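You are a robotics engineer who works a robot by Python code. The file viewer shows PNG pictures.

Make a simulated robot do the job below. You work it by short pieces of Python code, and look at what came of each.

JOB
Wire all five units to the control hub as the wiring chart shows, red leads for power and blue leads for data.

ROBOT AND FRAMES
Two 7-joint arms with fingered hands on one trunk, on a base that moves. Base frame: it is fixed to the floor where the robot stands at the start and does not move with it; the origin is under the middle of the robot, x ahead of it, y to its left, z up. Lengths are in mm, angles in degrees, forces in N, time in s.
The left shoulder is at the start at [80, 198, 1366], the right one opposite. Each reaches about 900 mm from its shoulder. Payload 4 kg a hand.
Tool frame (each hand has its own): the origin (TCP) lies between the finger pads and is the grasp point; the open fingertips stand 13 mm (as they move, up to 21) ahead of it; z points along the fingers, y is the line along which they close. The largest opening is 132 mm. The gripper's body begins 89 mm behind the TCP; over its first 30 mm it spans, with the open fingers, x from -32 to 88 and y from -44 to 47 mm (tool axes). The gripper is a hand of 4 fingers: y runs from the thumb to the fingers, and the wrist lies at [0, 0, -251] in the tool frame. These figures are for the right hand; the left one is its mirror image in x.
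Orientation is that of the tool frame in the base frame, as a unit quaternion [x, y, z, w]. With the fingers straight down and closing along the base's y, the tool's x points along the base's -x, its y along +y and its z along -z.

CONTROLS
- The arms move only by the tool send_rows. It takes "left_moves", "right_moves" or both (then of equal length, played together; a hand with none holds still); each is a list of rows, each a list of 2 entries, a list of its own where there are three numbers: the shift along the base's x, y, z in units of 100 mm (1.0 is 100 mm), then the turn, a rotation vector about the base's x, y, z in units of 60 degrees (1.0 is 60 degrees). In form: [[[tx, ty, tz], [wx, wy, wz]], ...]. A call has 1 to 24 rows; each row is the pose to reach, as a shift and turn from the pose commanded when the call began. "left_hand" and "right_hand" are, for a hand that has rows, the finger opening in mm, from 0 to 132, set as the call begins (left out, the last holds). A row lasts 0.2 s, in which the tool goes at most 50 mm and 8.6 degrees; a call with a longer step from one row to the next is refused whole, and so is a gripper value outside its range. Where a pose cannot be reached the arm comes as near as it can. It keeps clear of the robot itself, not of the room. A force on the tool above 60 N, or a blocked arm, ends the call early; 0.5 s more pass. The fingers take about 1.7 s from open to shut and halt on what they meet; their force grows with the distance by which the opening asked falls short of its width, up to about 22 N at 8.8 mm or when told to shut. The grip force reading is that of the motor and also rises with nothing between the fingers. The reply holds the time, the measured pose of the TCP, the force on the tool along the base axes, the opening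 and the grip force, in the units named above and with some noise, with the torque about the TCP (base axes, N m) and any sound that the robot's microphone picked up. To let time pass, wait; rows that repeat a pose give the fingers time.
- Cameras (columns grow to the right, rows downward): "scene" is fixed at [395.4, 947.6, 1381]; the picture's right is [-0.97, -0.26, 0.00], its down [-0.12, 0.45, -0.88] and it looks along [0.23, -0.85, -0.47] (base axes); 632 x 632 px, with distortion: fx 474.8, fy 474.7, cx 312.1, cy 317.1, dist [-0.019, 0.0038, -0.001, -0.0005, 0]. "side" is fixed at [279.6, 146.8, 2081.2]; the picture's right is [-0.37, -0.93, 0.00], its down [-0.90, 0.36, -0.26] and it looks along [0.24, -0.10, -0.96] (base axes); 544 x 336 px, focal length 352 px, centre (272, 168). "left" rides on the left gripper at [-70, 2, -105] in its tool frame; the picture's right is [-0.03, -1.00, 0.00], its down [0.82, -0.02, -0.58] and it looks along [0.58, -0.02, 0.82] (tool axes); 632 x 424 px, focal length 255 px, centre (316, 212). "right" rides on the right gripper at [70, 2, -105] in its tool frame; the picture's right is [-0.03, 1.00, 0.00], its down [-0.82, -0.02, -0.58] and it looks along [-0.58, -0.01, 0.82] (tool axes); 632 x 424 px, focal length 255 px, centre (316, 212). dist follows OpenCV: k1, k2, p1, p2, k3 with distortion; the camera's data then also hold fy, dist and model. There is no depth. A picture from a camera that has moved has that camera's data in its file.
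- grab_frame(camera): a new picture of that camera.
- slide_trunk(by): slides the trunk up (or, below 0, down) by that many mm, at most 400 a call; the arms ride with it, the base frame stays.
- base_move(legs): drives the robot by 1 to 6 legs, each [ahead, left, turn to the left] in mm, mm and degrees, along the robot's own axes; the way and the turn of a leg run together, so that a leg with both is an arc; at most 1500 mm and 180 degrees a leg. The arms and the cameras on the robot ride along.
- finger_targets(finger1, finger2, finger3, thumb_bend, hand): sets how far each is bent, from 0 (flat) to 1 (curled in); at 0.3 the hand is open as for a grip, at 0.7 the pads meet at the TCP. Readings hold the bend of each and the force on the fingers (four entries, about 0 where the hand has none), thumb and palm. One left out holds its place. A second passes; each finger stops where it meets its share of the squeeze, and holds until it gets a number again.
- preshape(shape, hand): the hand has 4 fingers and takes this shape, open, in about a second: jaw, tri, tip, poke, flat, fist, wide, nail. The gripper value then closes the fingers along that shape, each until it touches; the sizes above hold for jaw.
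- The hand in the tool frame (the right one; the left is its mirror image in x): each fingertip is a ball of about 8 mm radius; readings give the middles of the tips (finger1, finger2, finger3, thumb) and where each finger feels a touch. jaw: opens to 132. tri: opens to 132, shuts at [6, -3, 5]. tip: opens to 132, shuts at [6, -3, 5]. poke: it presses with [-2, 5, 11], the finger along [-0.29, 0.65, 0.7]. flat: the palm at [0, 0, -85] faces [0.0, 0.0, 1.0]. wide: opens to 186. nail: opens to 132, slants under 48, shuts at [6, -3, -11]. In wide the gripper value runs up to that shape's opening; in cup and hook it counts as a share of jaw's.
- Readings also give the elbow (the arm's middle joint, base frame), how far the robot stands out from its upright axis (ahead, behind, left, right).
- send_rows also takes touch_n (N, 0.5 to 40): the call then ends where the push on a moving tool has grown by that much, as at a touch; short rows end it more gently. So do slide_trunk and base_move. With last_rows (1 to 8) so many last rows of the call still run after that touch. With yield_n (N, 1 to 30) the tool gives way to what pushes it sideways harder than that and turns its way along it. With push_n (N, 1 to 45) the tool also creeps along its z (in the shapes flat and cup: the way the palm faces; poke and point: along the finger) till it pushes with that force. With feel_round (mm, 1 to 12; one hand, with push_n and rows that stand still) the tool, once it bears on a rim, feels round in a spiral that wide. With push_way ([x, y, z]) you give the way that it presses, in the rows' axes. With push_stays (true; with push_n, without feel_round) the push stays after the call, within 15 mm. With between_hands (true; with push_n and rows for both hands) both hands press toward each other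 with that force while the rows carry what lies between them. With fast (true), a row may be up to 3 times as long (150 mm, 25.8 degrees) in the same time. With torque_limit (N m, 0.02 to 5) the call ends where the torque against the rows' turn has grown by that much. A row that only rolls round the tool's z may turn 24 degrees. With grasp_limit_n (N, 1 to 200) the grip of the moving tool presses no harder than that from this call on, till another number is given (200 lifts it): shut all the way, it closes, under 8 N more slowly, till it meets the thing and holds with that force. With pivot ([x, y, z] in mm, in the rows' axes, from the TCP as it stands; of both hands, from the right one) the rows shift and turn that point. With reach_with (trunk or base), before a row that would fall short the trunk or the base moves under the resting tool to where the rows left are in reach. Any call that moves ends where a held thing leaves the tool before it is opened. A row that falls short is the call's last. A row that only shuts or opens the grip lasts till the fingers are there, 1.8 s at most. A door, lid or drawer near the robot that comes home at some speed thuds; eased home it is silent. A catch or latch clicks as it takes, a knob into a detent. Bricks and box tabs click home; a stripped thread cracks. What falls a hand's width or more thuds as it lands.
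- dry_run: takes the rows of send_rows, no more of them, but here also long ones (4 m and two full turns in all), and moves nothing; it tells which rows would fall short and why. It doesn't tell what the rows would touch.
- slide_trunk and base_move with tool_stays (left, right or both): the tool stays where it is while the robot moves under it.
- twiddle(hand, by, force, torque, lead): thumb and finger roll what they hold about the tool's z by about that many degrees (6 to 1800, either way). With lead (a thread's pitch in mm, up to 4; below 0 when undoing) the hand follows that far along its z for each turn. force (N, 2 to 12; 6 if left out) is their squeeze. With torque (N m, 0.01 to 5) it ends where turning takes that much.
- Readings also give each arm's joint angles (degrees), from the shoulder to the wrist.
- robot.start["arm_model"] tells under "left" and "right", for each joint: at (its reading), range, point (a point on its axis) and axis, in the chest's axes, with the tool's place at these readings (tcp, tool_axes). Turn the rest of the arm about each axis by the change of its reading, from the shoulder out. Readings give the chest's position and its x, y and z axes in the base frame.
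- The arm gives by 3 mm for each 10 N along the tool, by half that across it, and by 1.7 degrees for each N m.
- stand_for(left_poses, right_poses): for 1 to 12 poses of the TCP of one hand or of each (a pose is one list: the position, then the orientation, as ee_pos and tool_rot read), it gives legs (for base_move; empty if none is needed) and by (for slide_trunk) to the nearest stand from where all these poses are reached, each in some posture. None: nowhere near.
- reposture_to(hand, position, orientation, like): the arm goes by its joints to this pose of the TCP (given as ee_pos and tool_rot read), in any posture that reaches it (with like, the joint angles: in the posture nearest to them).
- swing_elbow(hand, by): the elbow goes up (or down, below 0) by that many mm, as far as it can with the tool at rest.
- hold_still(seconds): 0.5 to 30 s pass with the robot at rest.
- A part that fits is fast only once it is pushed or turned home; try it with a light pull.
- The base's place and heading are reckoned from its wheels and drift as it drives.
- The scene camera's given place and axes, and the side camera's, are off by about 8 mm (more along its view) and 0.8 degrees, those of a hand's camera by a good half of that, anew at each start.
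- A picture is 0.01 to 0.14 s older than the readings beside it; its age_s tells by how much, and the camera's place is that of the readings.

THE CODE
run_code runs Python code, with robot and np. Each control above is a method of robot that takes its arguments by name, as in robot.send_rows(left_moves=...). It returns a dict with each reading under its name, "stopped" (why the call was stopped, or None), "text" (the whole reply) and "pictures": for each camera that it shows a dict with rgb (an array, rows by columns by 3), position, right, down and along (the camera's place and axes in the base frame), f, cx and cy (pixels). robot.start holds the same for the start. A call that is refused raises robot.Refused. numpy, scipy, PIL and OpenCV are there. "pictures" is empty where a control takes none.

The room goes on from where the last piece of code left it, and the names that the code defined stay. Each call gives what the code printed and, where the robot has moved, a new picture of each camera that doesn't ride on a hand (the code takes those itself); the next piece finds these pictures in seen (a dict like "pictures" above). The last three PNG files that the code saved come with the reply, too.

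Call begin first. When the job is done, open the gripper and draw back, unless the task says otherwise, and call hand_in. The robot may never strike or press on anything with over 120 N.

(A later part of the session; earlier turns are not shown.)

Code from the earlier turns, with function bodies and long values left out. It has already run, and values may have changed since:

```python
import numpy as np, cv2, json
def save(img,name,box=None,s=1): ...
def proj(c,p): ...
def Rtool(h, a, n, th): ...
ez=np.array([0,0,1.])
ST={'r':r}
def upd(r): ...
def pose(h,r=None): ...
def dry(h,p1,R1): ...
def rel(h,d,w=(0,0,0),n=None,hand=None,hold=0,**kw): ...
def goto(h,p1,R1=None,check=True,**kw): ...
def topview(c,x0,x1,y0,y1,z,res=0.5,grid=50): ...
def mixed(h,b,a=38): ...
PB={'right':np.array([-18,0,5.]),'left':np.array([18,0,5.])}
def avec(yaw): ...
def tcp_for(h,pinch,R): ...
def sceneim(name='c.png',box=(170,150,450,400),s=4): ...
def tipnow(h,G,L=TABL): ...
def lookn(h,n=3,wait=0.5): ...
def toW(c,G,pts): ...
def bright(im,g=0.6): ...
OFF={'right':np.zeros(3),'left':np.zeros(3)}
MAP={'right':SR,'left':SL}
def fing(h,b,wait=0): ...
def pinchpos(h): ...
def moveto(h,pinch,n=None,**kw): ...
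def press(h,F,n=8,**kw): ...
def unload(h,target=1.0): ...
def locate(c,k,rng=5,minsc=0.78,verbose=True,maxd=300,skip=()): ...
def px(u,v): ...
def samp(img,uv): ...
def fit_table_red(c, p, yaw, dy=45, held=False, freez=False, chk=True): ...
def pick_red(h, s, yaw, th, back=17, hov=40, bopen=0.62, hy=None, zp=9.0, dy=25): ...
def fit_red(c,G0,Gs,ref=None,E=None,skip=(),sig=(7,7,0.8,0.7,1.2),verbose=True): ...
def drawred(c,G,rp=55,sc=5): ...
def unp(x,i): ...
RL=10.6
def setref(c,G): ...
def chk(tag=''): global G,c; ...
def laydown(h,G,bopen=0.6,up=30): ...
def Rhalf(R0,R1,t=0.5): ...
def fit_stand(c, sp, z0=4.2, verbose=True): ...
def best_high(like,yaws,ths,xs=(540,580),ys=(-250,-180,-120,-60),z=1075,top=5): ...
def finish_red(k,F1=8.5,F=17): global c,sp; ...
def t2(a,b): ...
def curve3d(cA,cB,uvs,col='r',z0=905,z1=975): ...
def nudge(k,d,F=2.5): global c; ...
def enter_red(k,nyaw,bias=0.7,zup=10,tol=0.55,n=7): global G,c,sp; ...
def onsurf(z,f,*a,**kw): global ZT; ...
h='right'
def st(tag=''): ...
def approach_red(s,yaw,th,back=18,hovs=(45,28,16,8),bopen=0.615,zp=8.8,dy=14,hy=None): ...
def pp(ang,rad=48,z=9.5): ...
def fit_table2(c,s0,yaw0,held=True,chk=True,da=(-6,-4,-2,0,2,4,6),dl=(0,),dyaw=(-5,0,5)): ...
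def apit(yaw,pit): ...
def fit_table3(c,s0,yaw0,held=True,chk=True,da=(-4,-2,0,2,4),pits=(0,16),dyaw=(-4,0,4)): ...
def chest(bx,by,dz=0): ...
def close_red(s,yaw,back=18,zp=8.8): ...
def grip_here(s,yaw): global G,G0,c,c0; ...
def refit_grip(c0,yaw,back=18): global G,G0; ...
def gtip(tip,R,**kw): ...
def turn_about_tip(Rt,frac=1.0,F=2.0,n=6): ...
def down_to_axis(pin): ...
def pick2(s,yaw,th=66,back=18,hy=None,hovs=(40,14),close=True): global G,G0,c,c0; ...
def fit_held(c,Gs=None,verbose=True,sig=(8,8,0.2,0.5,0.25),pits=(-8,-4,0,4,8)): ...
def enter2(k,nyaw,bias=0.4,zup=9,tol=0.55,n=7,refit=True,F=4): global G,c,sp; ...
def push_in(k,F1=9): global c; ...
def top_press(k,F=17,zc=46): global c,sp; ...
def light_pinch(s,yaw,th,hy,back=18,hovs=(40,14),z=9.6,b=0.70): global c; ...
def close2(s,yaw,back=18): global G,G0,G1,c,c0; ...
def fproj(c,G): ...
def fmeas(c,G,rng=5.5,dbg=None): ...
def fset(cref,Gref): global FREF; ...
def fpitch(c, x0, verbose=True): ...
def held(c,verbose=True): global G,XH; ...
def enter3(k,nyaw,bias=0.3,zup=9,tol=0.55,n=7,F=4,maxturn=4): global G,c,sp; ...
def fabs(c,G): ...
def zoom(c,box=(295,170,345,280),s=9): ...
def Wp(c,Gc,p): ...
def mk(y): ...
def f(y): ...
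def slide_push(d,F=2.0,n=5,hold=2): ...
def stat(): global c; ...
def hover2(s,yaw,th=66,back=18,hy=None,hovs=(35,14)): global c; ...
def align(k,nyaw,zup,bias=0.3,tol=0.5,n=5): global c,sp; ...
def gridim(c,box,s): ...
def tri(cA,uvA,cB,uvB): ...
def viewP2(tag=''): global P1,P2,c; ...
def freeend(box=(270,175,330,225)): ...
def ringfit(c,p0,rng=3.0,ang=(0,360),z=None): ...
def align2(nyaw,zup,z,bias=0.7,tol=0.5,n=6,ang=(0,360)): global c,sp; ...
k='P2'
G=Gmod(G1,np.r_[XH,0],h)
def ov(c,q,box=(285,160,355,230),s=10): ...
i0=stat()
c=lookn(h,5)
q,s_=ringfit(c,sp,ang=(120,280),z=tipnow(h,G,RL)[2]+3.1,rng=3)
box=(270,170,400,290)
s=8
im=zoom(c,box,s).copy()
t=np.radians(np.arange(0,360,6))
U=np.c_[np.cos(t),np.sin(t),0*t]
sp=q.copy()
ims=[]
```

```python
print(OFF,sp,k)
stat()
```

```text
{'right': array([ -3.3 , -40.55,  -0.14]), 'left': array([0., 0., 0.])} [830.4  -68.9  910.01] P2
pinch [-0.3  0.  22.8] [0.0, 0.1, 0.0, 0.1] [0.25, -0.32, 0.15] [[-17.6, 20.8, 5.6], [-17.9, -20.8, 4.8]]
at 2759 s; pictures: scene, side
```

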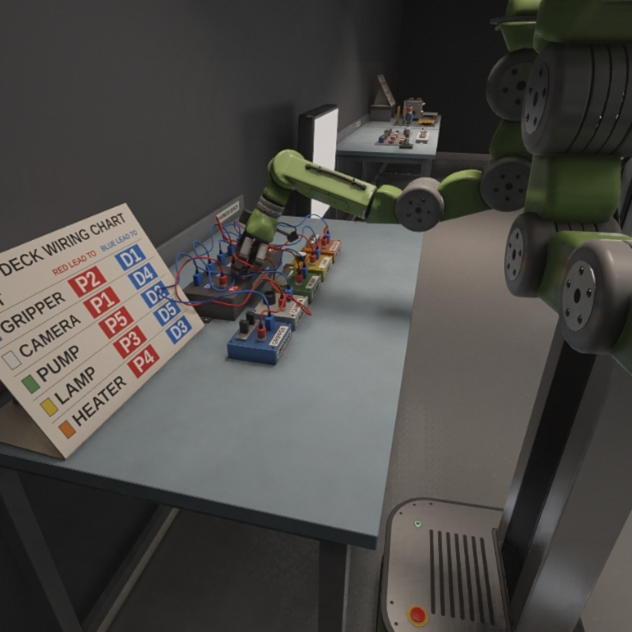

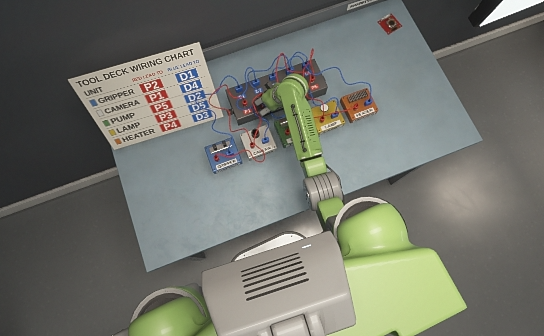

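```python
im=stat(); save(c,'a.png',s=1.6); save(bright(im),'b.png'); save(bright(zoom(c,(200,100,440,320),3.5)),'c.png'); p,R=pose(h); print(p,R.round(3),PB[h]); print(ST['r'][h+'_fingertips'])
```

```text
pinch [-0.3  0.  22.7] [0.0, 0.0, 0.0, 0.0] [-0.18, 0.32, -0.3] [[-17.6, 20.8, 5.6], [-17.9, -20.8, 4.8]]
[812.8 -75.  929. ] [[-0.84 -0.34  0.42]
 [-0.29  0.94  0.18]
 [-0.45  0.03 -0.89]] [-18.   0.   5.]
[[17.8, 26.7, -11.0], [-17.6, 20.8, 5.6], [-17.9, -20.8, 4.8], [17.6, -26.8, -11.0]]
at 2759 s; pictures: scene, side, a.png, b.png, c.png
```

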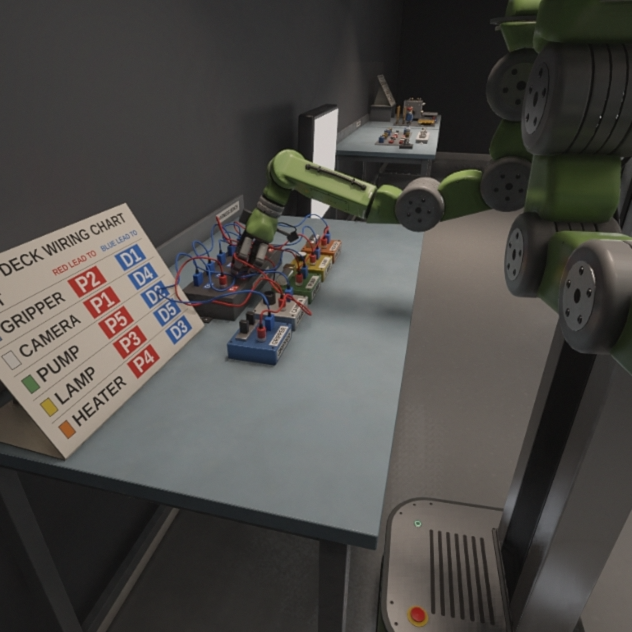

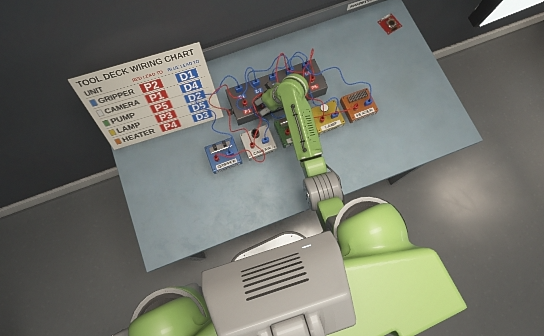

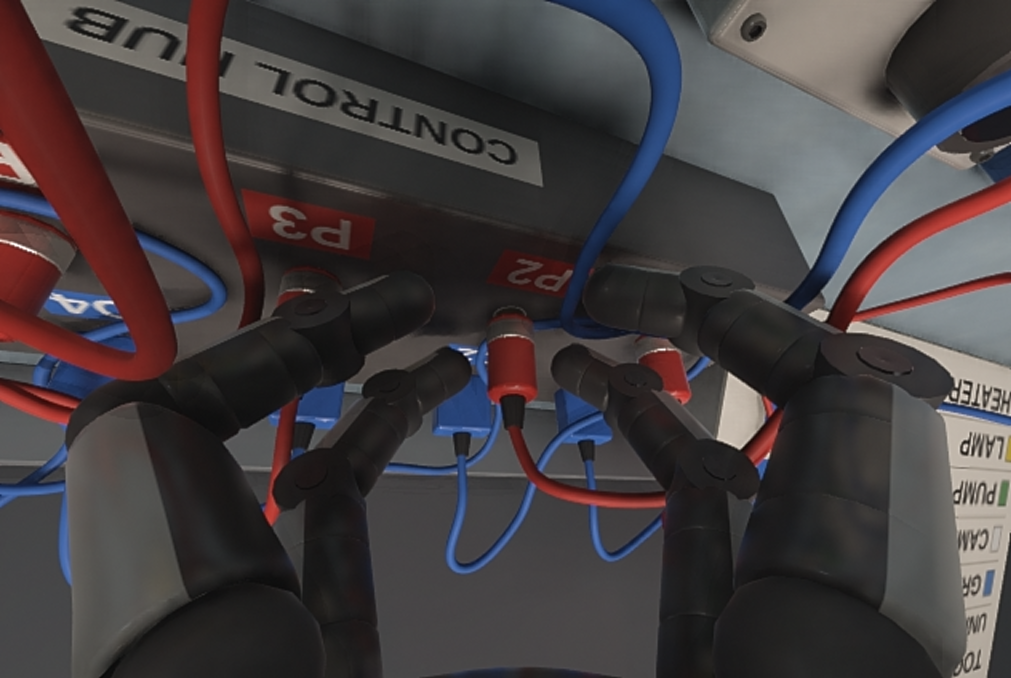

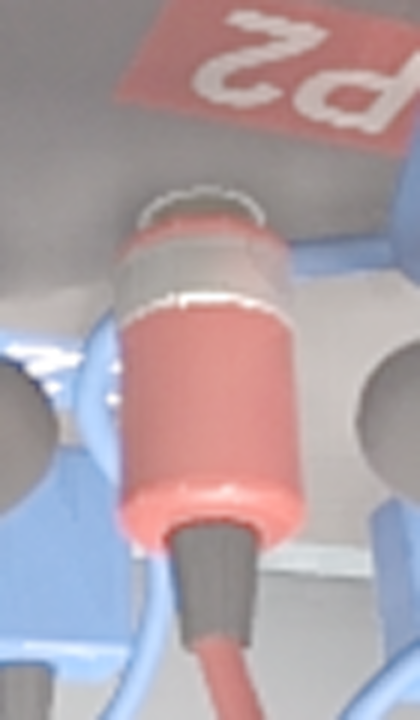

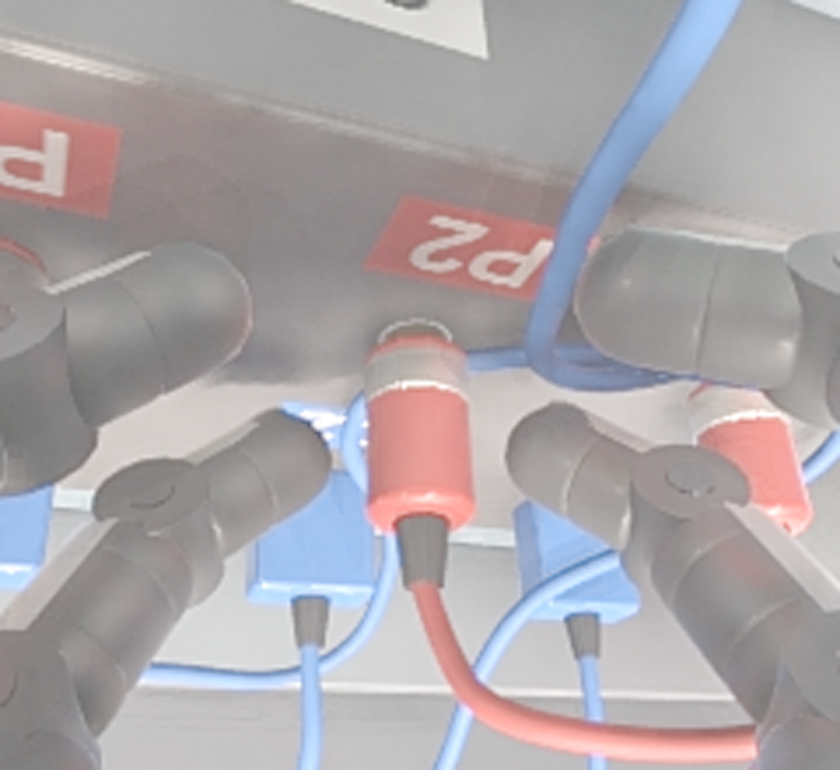

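```python
r=rel(h,[-5,1.0,10],n=4,touch_n=2); st()
i1=stat(); a1=bright(zoom(c,(200,100,440,340),2.5))
r=rel(h,[-5,1.0,12],n=4,touch_n=2); st()
i2=stat(); a2=bright(zoom(c,(200,100,440,340),2.5))
save(np.hstack([a1,a2]),'a.png'); save(c,'b.png',s=1.6)
```

```text
[807. -75. 940.] ff [0.0, 0.0, 0.0, 0.1] F None None
pinch [-5.9 -0.1 32.9] [0.0, 0.0, 0.0, 0.1] [0.39, -0.17, -0.22] [[-17.6, 20.8, 5.6], [-17.9, -20.8, 4.8]]
 [802. -74. 951.] ff [0.0, 0.0, 0.0, 0.1] F None None
pinch [-10.9   1.   44.5] [0.0, 0.0, 0.0, 0.0] [0.08, -0.13, -0.03] [[-17.6, 20.8, 5.6], [-17.9, -20.8, 4.8]]
at 2763 s; pictures: scene, side, a.png, b.png
```

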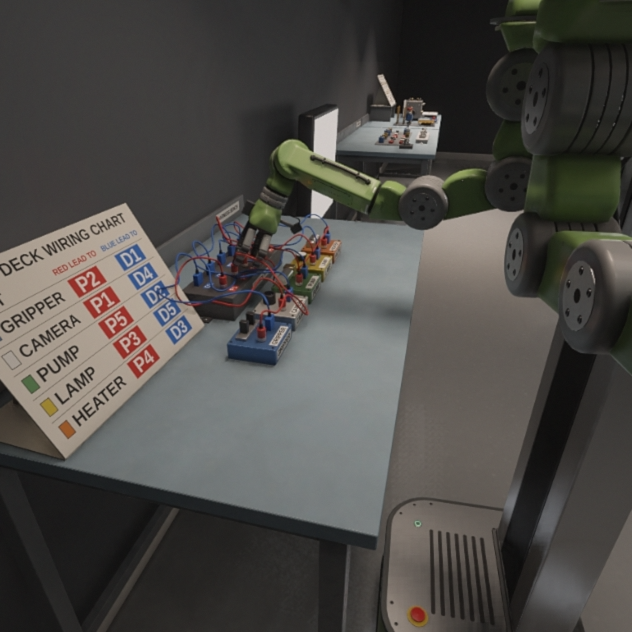

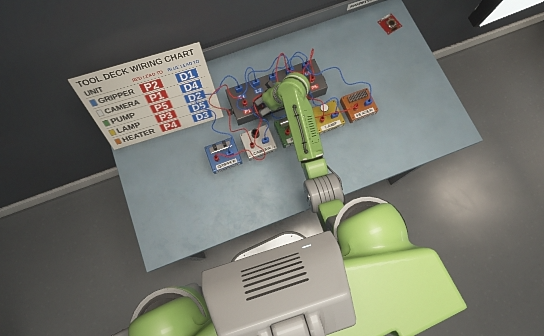

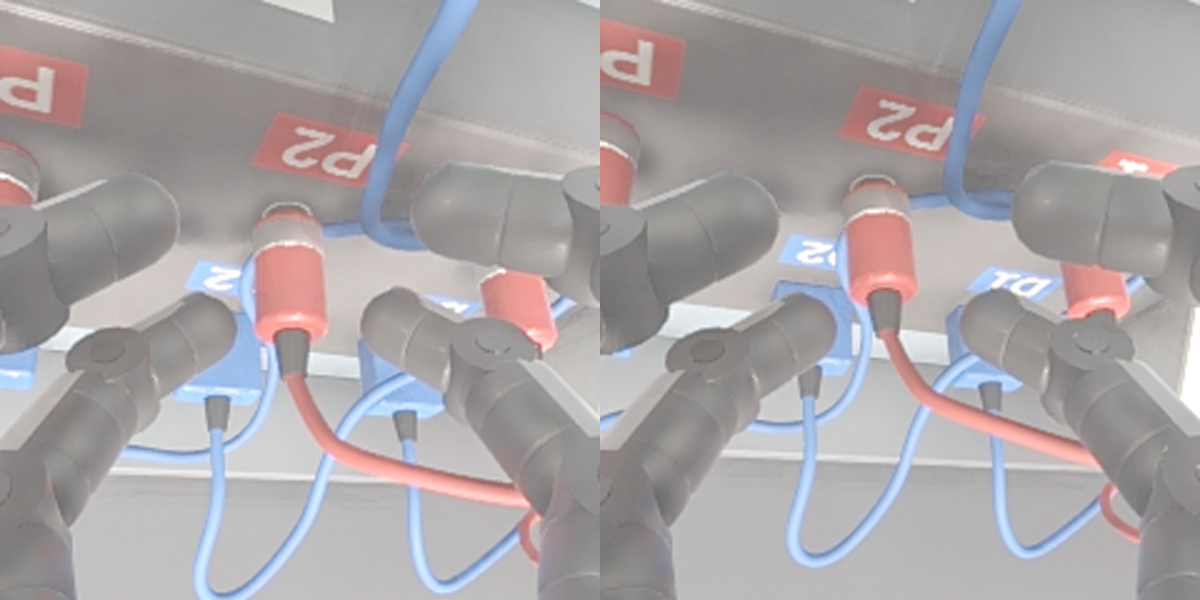

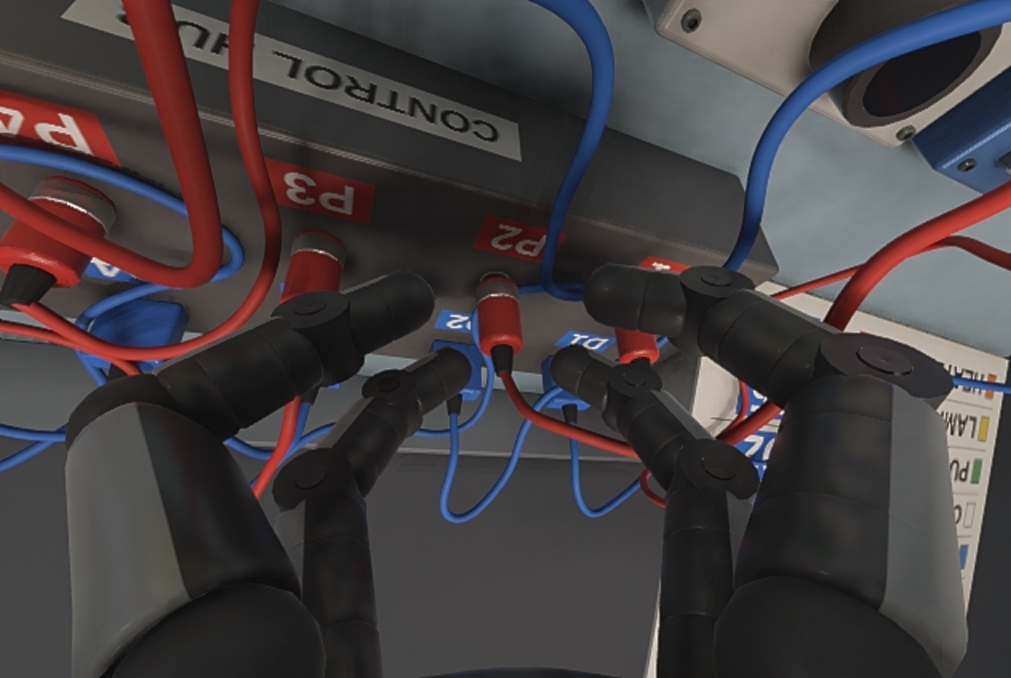

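```python
cA=c
r=rel(h,[-10,-2,30],n=5,touch_n=2); st()
i1=stat(); cB=c
r=rel(h,[0,0,35],n=5,touch_n=2); st()
i2=stat(); cC=c
save(bright(cB['rgb']),'a.png',s=1.6); save(bright(cC['rgb']),'b.png',s=1.6)
```

```text
[792. -76. 981.] ff [0.1, 0.1, 0.0, 0.0] F None None
pinch [-20.5  -1.4  74.5] [0.1, 0.0, 0.0, 0.0] [-0.05, 0.47, -0.16] [[-17.6, 20.8, 5.6], [-17.9, -20.8, 4.8]]
 [ 791.  -75. 1016.] ff [0.1, 0.1, 0.0, 0.1] F None None
pinch [-21.8  -0.3 109.9] [0.0, 0.0, 0.1, 0.0] [-0.1, -0.43, -0.13] [[-17.6, 20.8, 5.6], [-17.9, -20.8, 4.8]]
at 2771 s; pictures: scene, side, a.png, b.png
```

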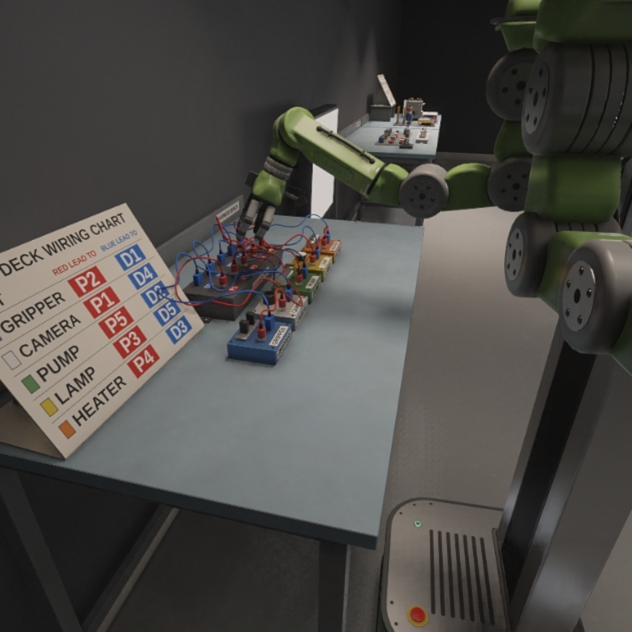

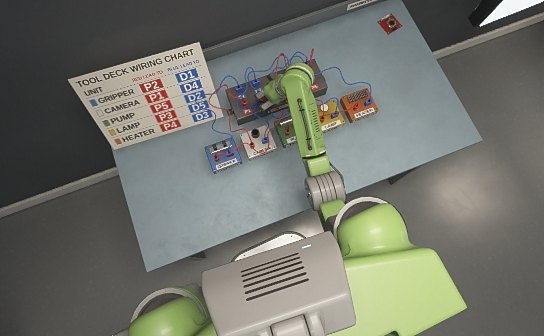

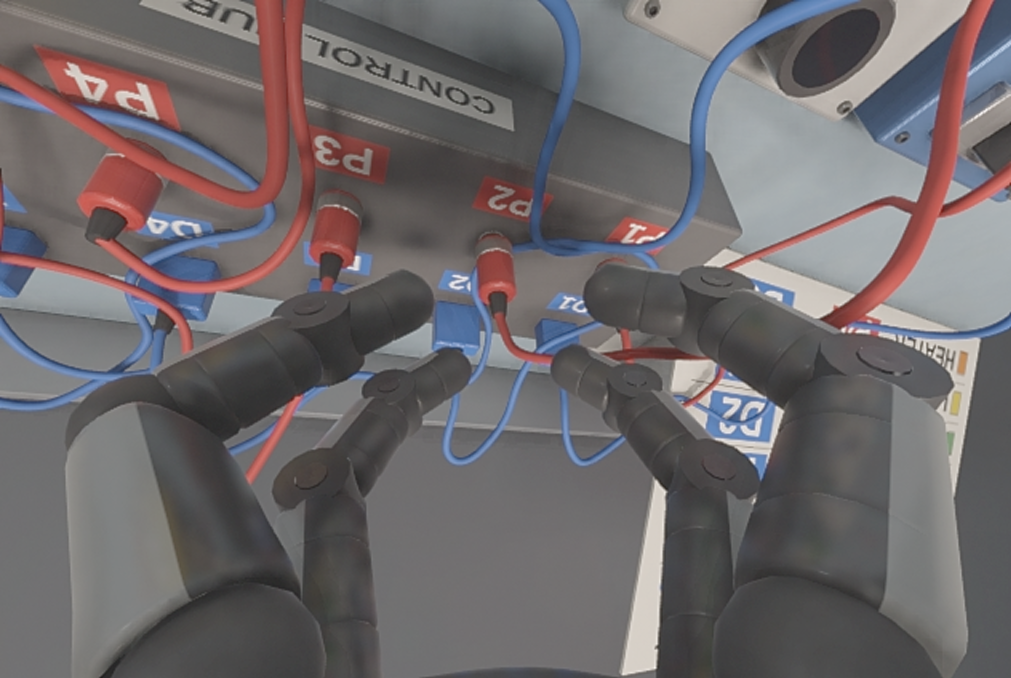

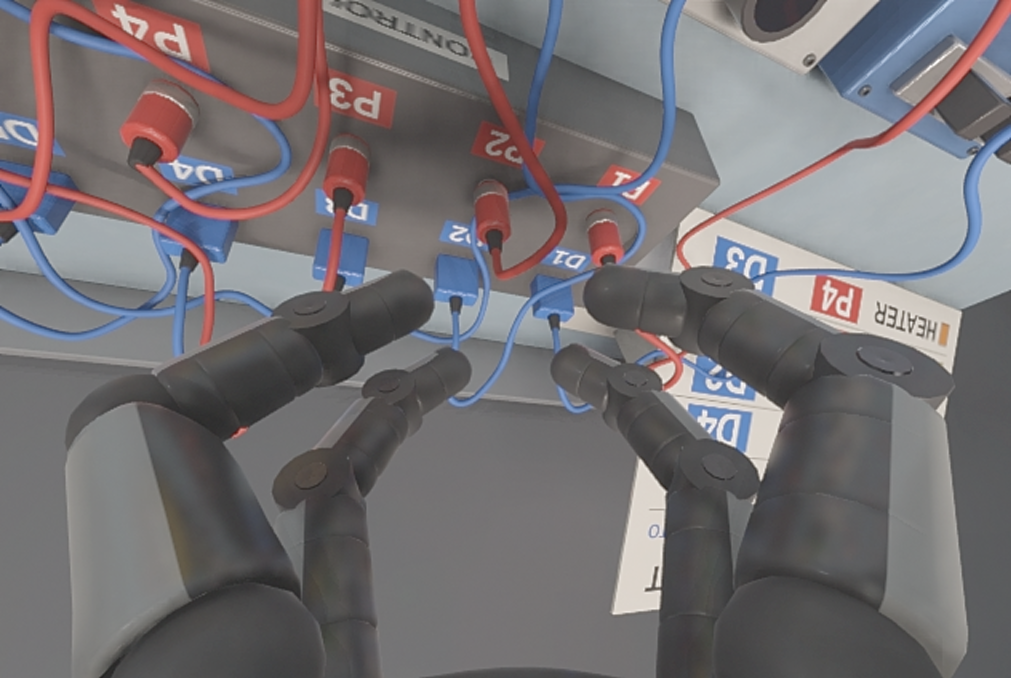

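```python
r=rel(h,[0,0,25],n=3,touch_n=2); st()
Rs=Rtool(h,avec(178),ez,-3)
print(dry(h,tcp_for(h,sp+[26,3,11],Rs),Rs)['text'])
goto(h,tcp_for(h,sp+[10,0,140],Rs),Rs,touch_n=3); st()
c=lookn(h,3); cD=c
sp_,sy,ob=locate(c,'P2',skip=('P2',),verbose=True); print(sp_-sp)
save(bright(c['rgb']),'a.png',s=1.6)
save(bright(topview(c,sp[0]-80,sp[0]+80,sp[1]-90,sp[1]+90,912,res=0.2,grid=20)),'b.png')
```

```text
[ 792.  -75. 1040.] ff [0.0, 0.1, 0.1, 0.1] F None None
every row is in reach
right fingertips at the last pose, as now bent (base frame): [[822.0, -38.0, 936.0], [858.0, -46.0, 922.0], [857.0, -88.0, 922.0], [820.0, -92.0, 936.0]]
 [ 824.  -69. 1056.] ff [0.1, 0.1, 0.0, 0.0] F None None
sock P2 off [ -3.76 -39.47   0.02  -3.24] LP1:0.88 LP3:0.93 LD3:0.91 LP4:0.87 LD4:0.86 LP5:0.88 res 0.3
[0.23 1.6  0.16]
at 2775 s; pictures: scene, side, a.png, b.png
```

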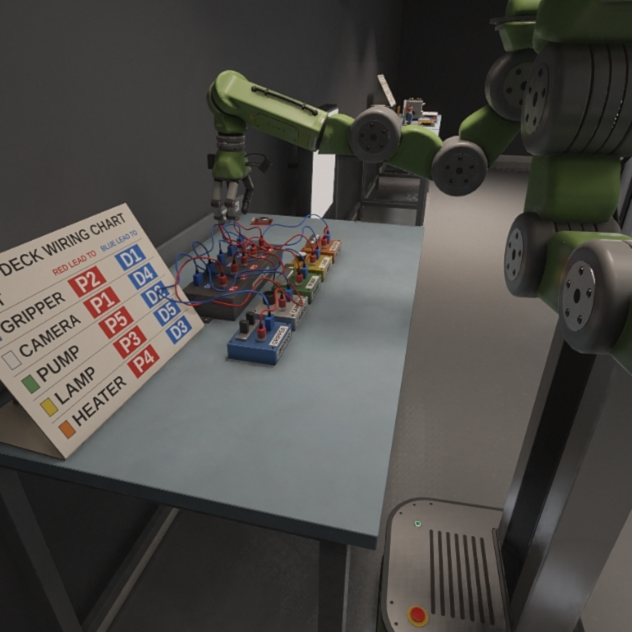

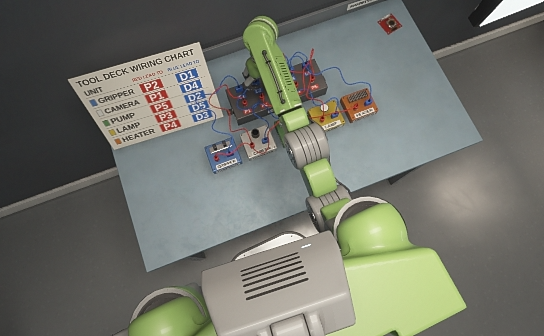

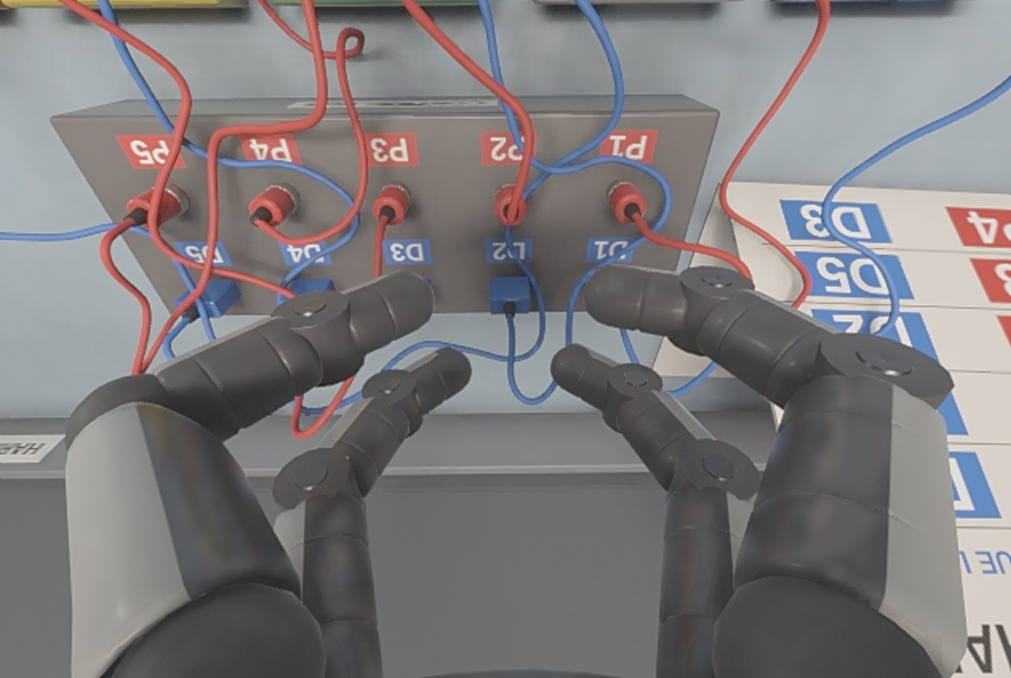

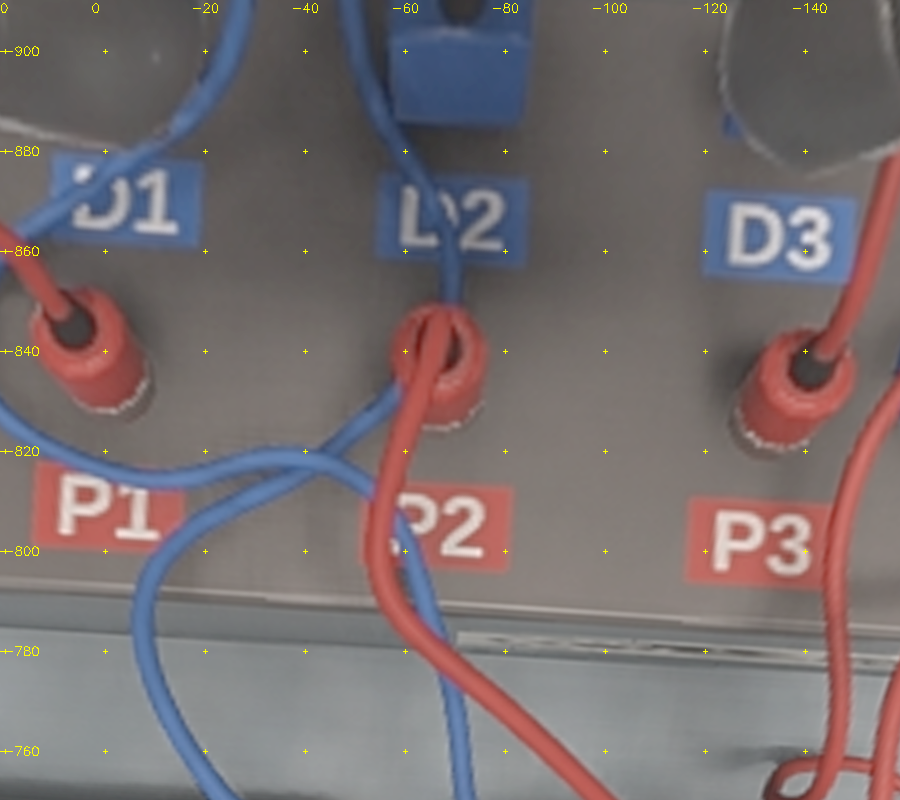

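```python
Rs=Rtool(h,avec(177),ez,7)
for z in [140,60,9]:
    print(dry(h,tcp_for(h,sp+[30,0,z],Rs),Rs)['text'])
print({k_:v for k_,v in ST['r'].items() if 'right' in k_})
```

```text
every row is in reach
right fingertips at the last pose, as now bent (base frame): [[828.0, -40.0, 1070.0], [861.0, -48.0, 1049.0], [859.0, -90.0, 1049.0], [825.0, -94.0, 1070.0]]
every row is in reach
right fingertips at the last pose, as now bent (base frame): [[828.0, -40.0, 990.0], [861.0, -48.0, 969.0], [859.0, -90.0, 969.0], [825.0, -94.0, 990.0]]
every row is in reach
right fingertips at the last pose, as now bent (base frame): [[828.0, -40.0, 939.0], [861.0, -48.0, 918.0], [859.0, -90.0, 918.0], [825.0, -94.0, 939.0]]
{'right_ee_pos': [823.6, -68.8, 1056.0], 'right_tool_rot': [0.017, 1.0, 0.001, 0.026], 'right_wrist_force': [-0.8, -0.6, 0.3], 'right_mean force': [-0.06, 0.11, -0.08], 'right_wrist_torque': [-0.02, -0.01, 0.0], 'right_opening': 39.0, 'right_gripper_force': 0.1, 'right_shape': 'fingers', 'right_bend': [0.63, 0.62, 0.62, 0.4], 'right_finger forces': [0.1, 0.1, 0.0, 0.1, 0.0, 0.0], 'right_fingertips': [[17.8, 26.7, -11.0], [-17.6, 20.8, 5.6], [-17.9, -20.8, 4.8], [17.6, -26.8, -11.0]], 'right_joint angles': [2.1, 30.8, 64.9, 12.7, 49.5, -133.4, -40.9], 'right_elbow': [508.6, -59.8, 1247.3]}
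at 2775 s; pictures: scene, side
```

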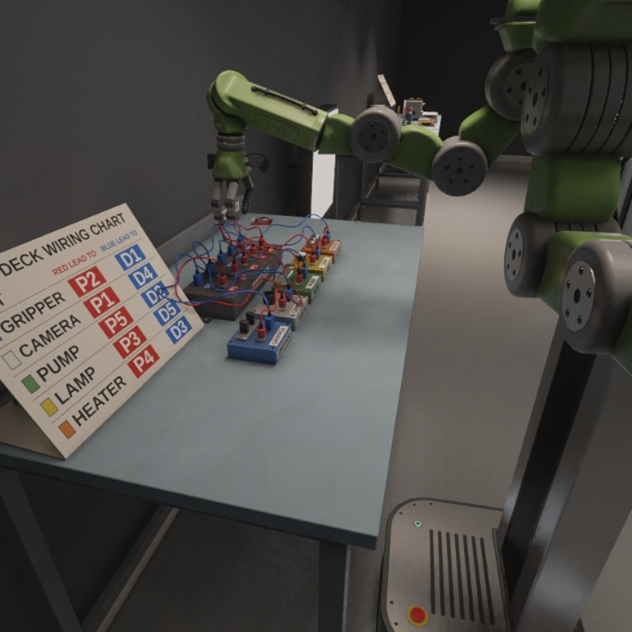

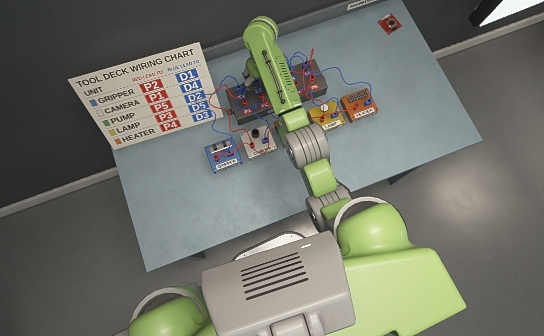

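```python
print(mixed(h,0.62,44))
for b in [0.66,0.70,0.74,0.78,0.82,0.66]:
    r=upd(robot.finger_targets(finger3=b,hand=h)); r=upd(robot.hold_still(seconds=0.5)); print(b,r[h+'_fingertips'],r[h+'_finger forces'])
goto(h,tcp_for(h,sp+[29,0,100],Rs),Rs,touch_n=3); st()
c=lookn(h,3); sp_,sy,ob=locate(c,'P2',skip=('P2',),verbose=True); print(sp_-sp); x,im=fit_stand(c,sp_)
save(bright(c['rgb']),'a.png',s=1.6); save(im,'b.png')
```

```text
[[18.1, 29.8, -10.8], [-18.4, 18.2, 3.0], [-18.3, -16.9, 2.8], [17.6, -30.0, -10.7]]
0.66 [[18.1, 29.8, -10.8], [-17.1, 20.9, 4.8], [-17.6, -14.2, 5.5], [18.6, -30.0, -10.7]] [0.0, 0.1, 0.0, 0.0, 0.1, 0.0]
0.7 [[18.1, 29.8, -10.8], [-17.1, 20.9, 4.8], [-18.0, -9.5, 5.2], [18.6, -30.0, -10.7]] [0.1, 0.0, 0.1, 0.0, 0.1, 0.0]
0.74 [[18.1, 29.8, -10.8], [-17.1, 20.9, 4.8], [-18.1, -0.9, 0.9], [18.6, -30.0, -10.7]] [0.0, 0.1, 0.0, 0.0, 0.0, 0.1]
0.78 [[18.1, 29.8, -10.8], [-17.1, 20.9, 4.8], [-17.6, 5.0, -5.6], [18.6, -30.0, -10.7]] [0.0, 0.0, 0.0, 0.1, 0.1, 0.1]
0.82 [[18.1, 29.8, -10.8], [-17.1, 20.9, 4.8], [-17.5, 10.8, -11.3], [18.6, -30.0, -10.7]] [0.1, 0.1, 0.1, 0.0, 0.0, 0.0]
0.66 [[18.1, 29.8, -10.8], [-17.1, 20.9, 4.8], [-18.6, -15.7, 4.9], [18.0, -29.0, -11.1]] [0.0, 0.0, 0.0, 0.1, 0.0, 0.0]
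 [ 843.  -68. 1016.] ff [0.1, 0.0, 0.1, 0.0] F None None
sock P2 off [ -2.91 -40.27  -0.33  -3.22] LP1:0.86 LP3:0.90 LP4:0.86 res 0.1
[ 1.08  0.8  -0.19]
  standing [-0.6  0.6  4.9] res [-0.7 -0.3  1.2  1.6  0.3 -0.1  1.3  0.5  0.  -1.2  0.1]
at 2793 s; pictures: scene, side, a.png, b.png
```

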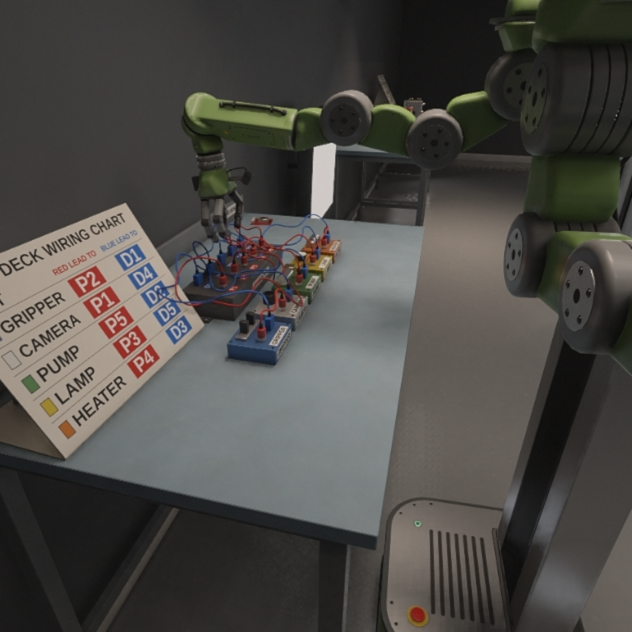

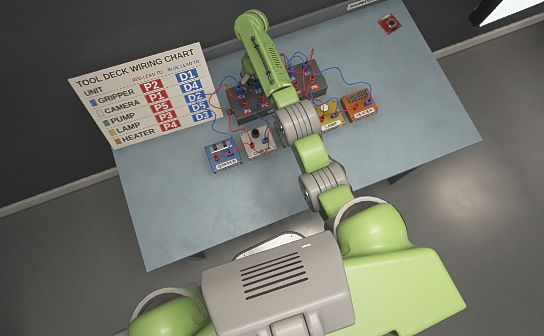

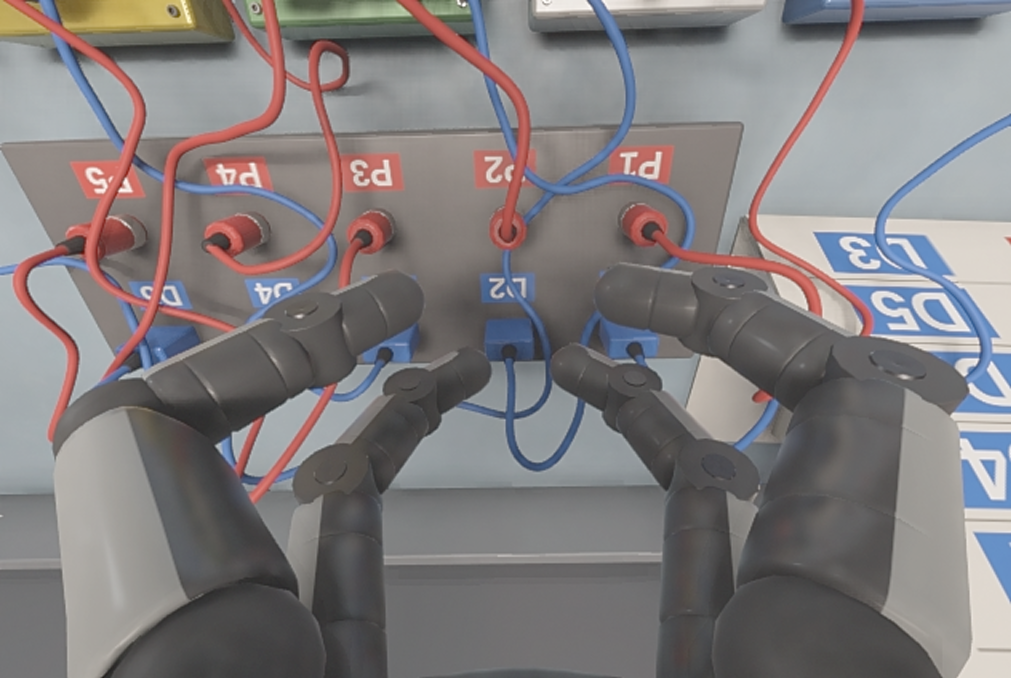

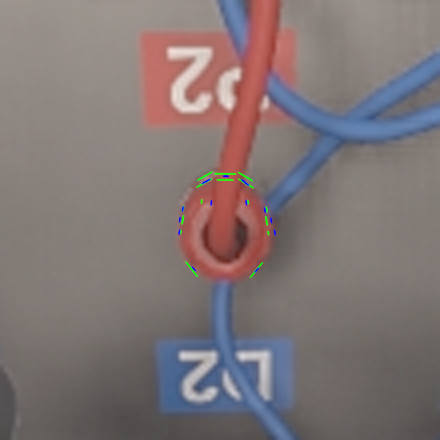

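```python
sp=sp_.copy(); OFF[h]=sp-MAP[h]['P2']
r=upd(robot.finger_targets(finger3=0.68,hand=h))
moveto(h,sp+[24,-3,100],touch_n=2); moveto(h,sp+[24,-3,62],touch_n=2); st()
stat(); a1=bright(zoom(c,(200,90,440,330),2.5))
moveto(h,sp+[24,-3,32],touch_n=2); st()
stat(); a2=bright(zoom(c,(200,90,440,330),2.5))
save(np.hstack([a1,a2]),'a.png'); save(bright(c['rgb']),'b.png',s=1.6)
```

```text
[838. -70. 980.] ff [0.0, 0.1, 0.1, 0.0] F None None
pinch [24.2 -2.4 62.8] [0.0, 0.0, 0.0, 0.0] [0.18, -0.03, 0.04] [[-17.1, 20.9, 4.8], [-18.4, -12.1, 5.0]]
 [839. -70. 949.] ff [0.0, 0.0, 0.0, 0.1] F None None
pinch [25.1 -2.3 32.1] [0.0, 0.0, 0.1, 0.0] [0.3, 0.07, -0.22] [[-17.1, 20.9, 4.8], [-18.4, -12.1, 5.0]]
at 2799 s; pictures: scene, side, a.png, b.png
```

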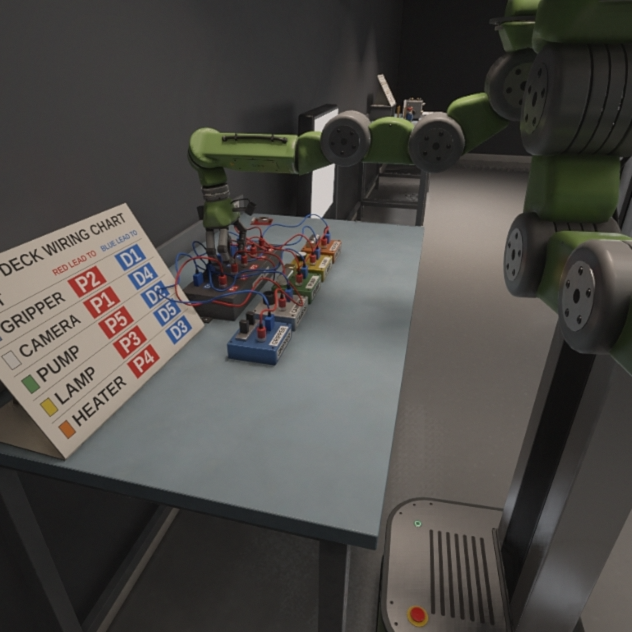

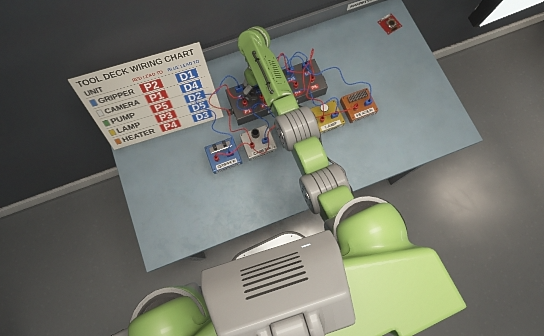

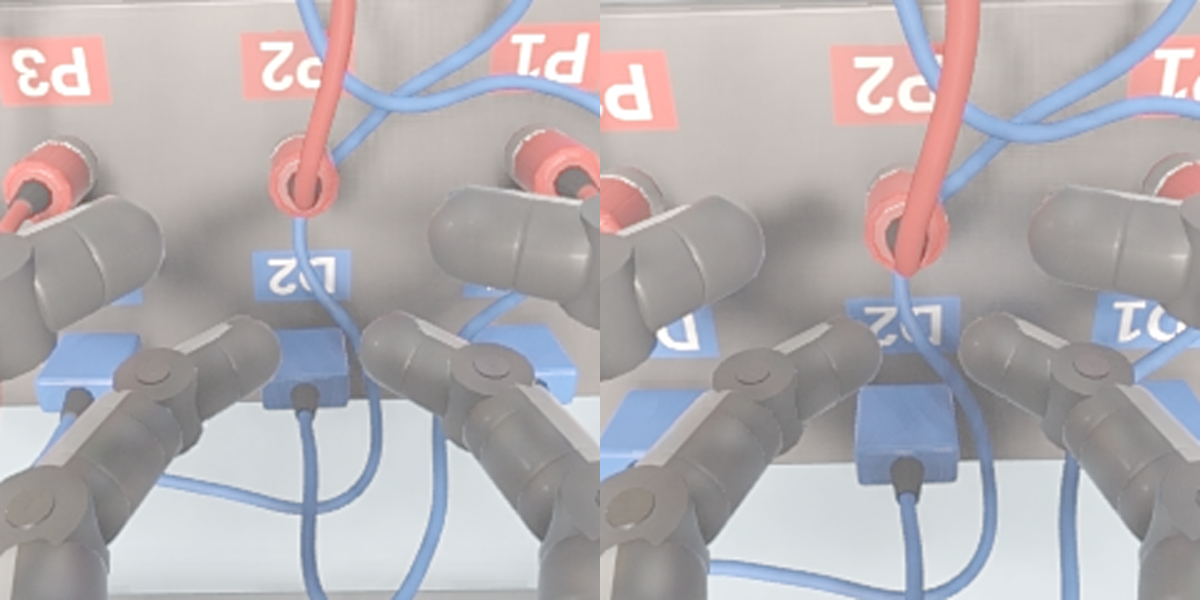

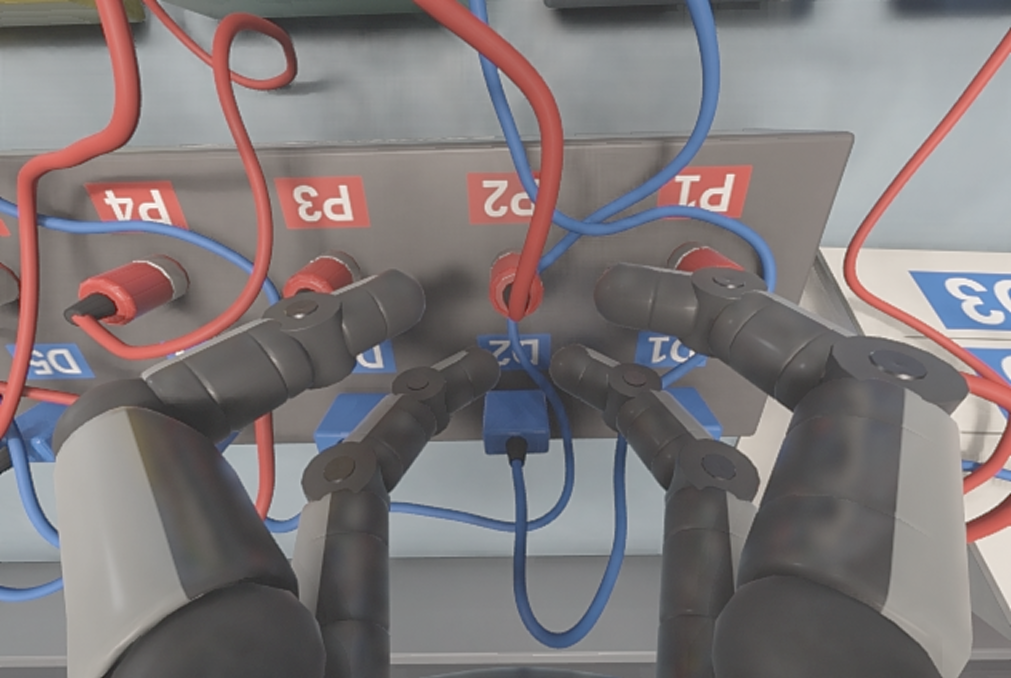

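```python
moveto(h,sp+[24,-3.5,17],touch_n=2); st(); stat(); a1=bright(zoom(c,(240,130,400,310),3.5))
for i in range(8):
    r=rel(h,[0,0,-1.2],n=2); r=upd(robot.hold_still(seconds=0.5)); F=r[h+'_mean force']; print((pinchpos(h)-sp).round(1),F,r[h+'_finger forces'])
    if F[2]>0.9 or max(r[h+'_finger forces'][:5])>0.5: break
stat(); a2=bright(zoom(c,(240,130,400,310),3.5))
save(np.hstack([a1,a2]),'a.png')
```

```text
[838. -70. 933.] ff [0.1, 0.0, 0.0, 0.1] F None None
pinch [24.1 -3.1 16. ] [0.0, 0.1, 0.1, 0.1] [0.07, 0.15, 0.22] [[-17.1, 20.9, 4.8], [-18.4, -12.1, 5.0]]
[23.9 -5.3 14.5] [-0.39, -0.06, 0.18] [0.1, 0.0, 0.0, 0.0, 0.0, 0.0]
[24.1 -4.8 13.5] [0.0, -0.11, -0.36] [0.0, 0.1, 0.1, 0.1, 0.0, 0.1]
[23.3 -5.2 12.9] [-0.06, -0.22, 0.23] [0.0, 0.1, 0.1, 0.0, 0.0, 0.0]
[24.  -3.7 11.3] [-0.12, -0.11, 0.46] [0.0, 0.0, 0.0, 0.0, 0.0, 0.0]
[22.8 -5.4 10.3] [0.13, -0.13, 0.18] [0.0, 0.2, 0.1, 0.0, 0.1, 0.1]
[25.1 -4.5  9.9] [-0.7, -0.25, 3.62] [0.0, 4.3, 0.1, 0.0, 0.0, 0.0]
pinch [26.  -6.2  9.7] [0.0, 0.6, 2.1, 0.1] [-0.53, -0.31, 3.49] [[-17.9, 23.4, 6.0], [-17.8, -11.5, 4.6]]
at 2809 s; pictures: scene, side, a.png
```

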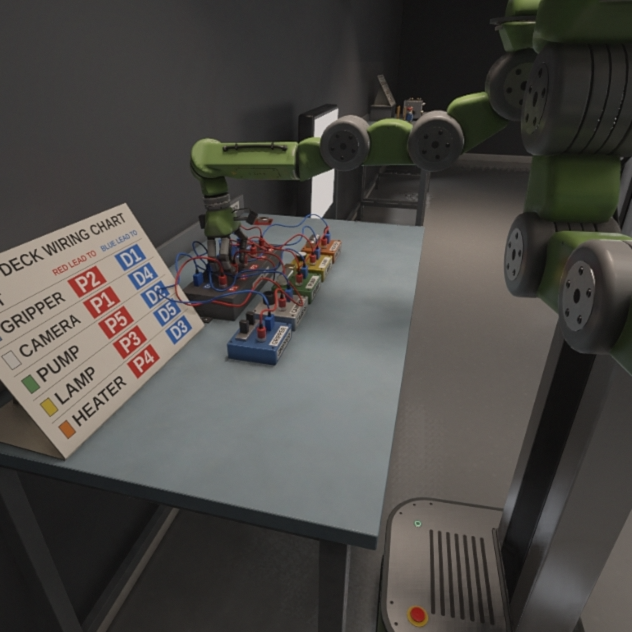

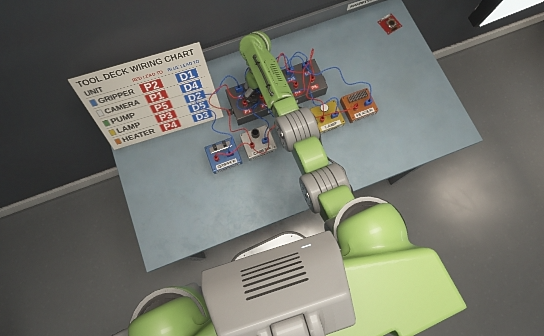

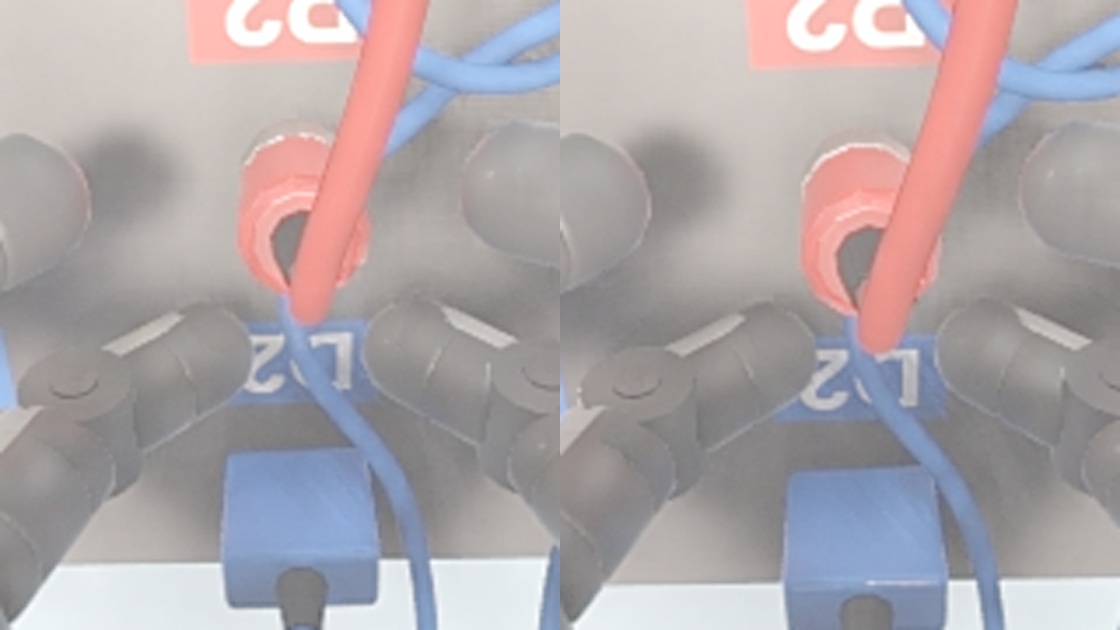

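```python
rel(h,[0,0,1.6],n=2); r=upd(robot.finger_targets(finger3=0.705,hand=h)); r=upd(robot.hold_still(seconds=0.5)); print((pinchpos(h)-sp).round(1),r[h+'_mean force'],r[h+'_finger forces'],r[h+'_fingertips'])
ims=[]
for i in range(3):
    r=rel(h,[0,5,0],n=4,touch_n=3); stat(); ims.append(bright(zoom(c,(240,130,400,310),2.5)))
    if r['stopped']: break
save(np.hstack(ims),'a.png')
```

```text
STOPPED stopped in row 2 (right hand): the held thing left the tool; the commanded pose is now the measured one
[25.4 -4.2 11. ] [-0.19, -0.31, -0.41] [0.0, 0.0, 0.1, 0.0, 0.0, 0.1] [[18.1, 29.8, -10.8], [-18.3, 20.5, 5.9], [-18.9, -8.5, 5.3], [19.7, -30.4, -11.4]]
pinch [26.1  0.2 11.5] [0.1, 0.0, 0.0, 0.1] [0.01, -0.03, 0.04] [[-18.3, 20.5, 5.9], [-18.9, -8.5, 5.3]]
pinch [24.   7.  11.2] [0.1, 0.1, 0.0, 0.0] [-0.33, -0.4, 0.09] [[-18.3, 20.5, 5.9], [-18.9, -8.5, 5.3]]
pinch [24.8 11.3 10.8] [2.1, 0.0, 0.0, 0.0] [-1.57, -1.33, 1.08] [[-18.3, 20.5, 5.9], [-18.9, -8.5, 5.3]]
at 2817 s; pictures: scene, side, a.png
```

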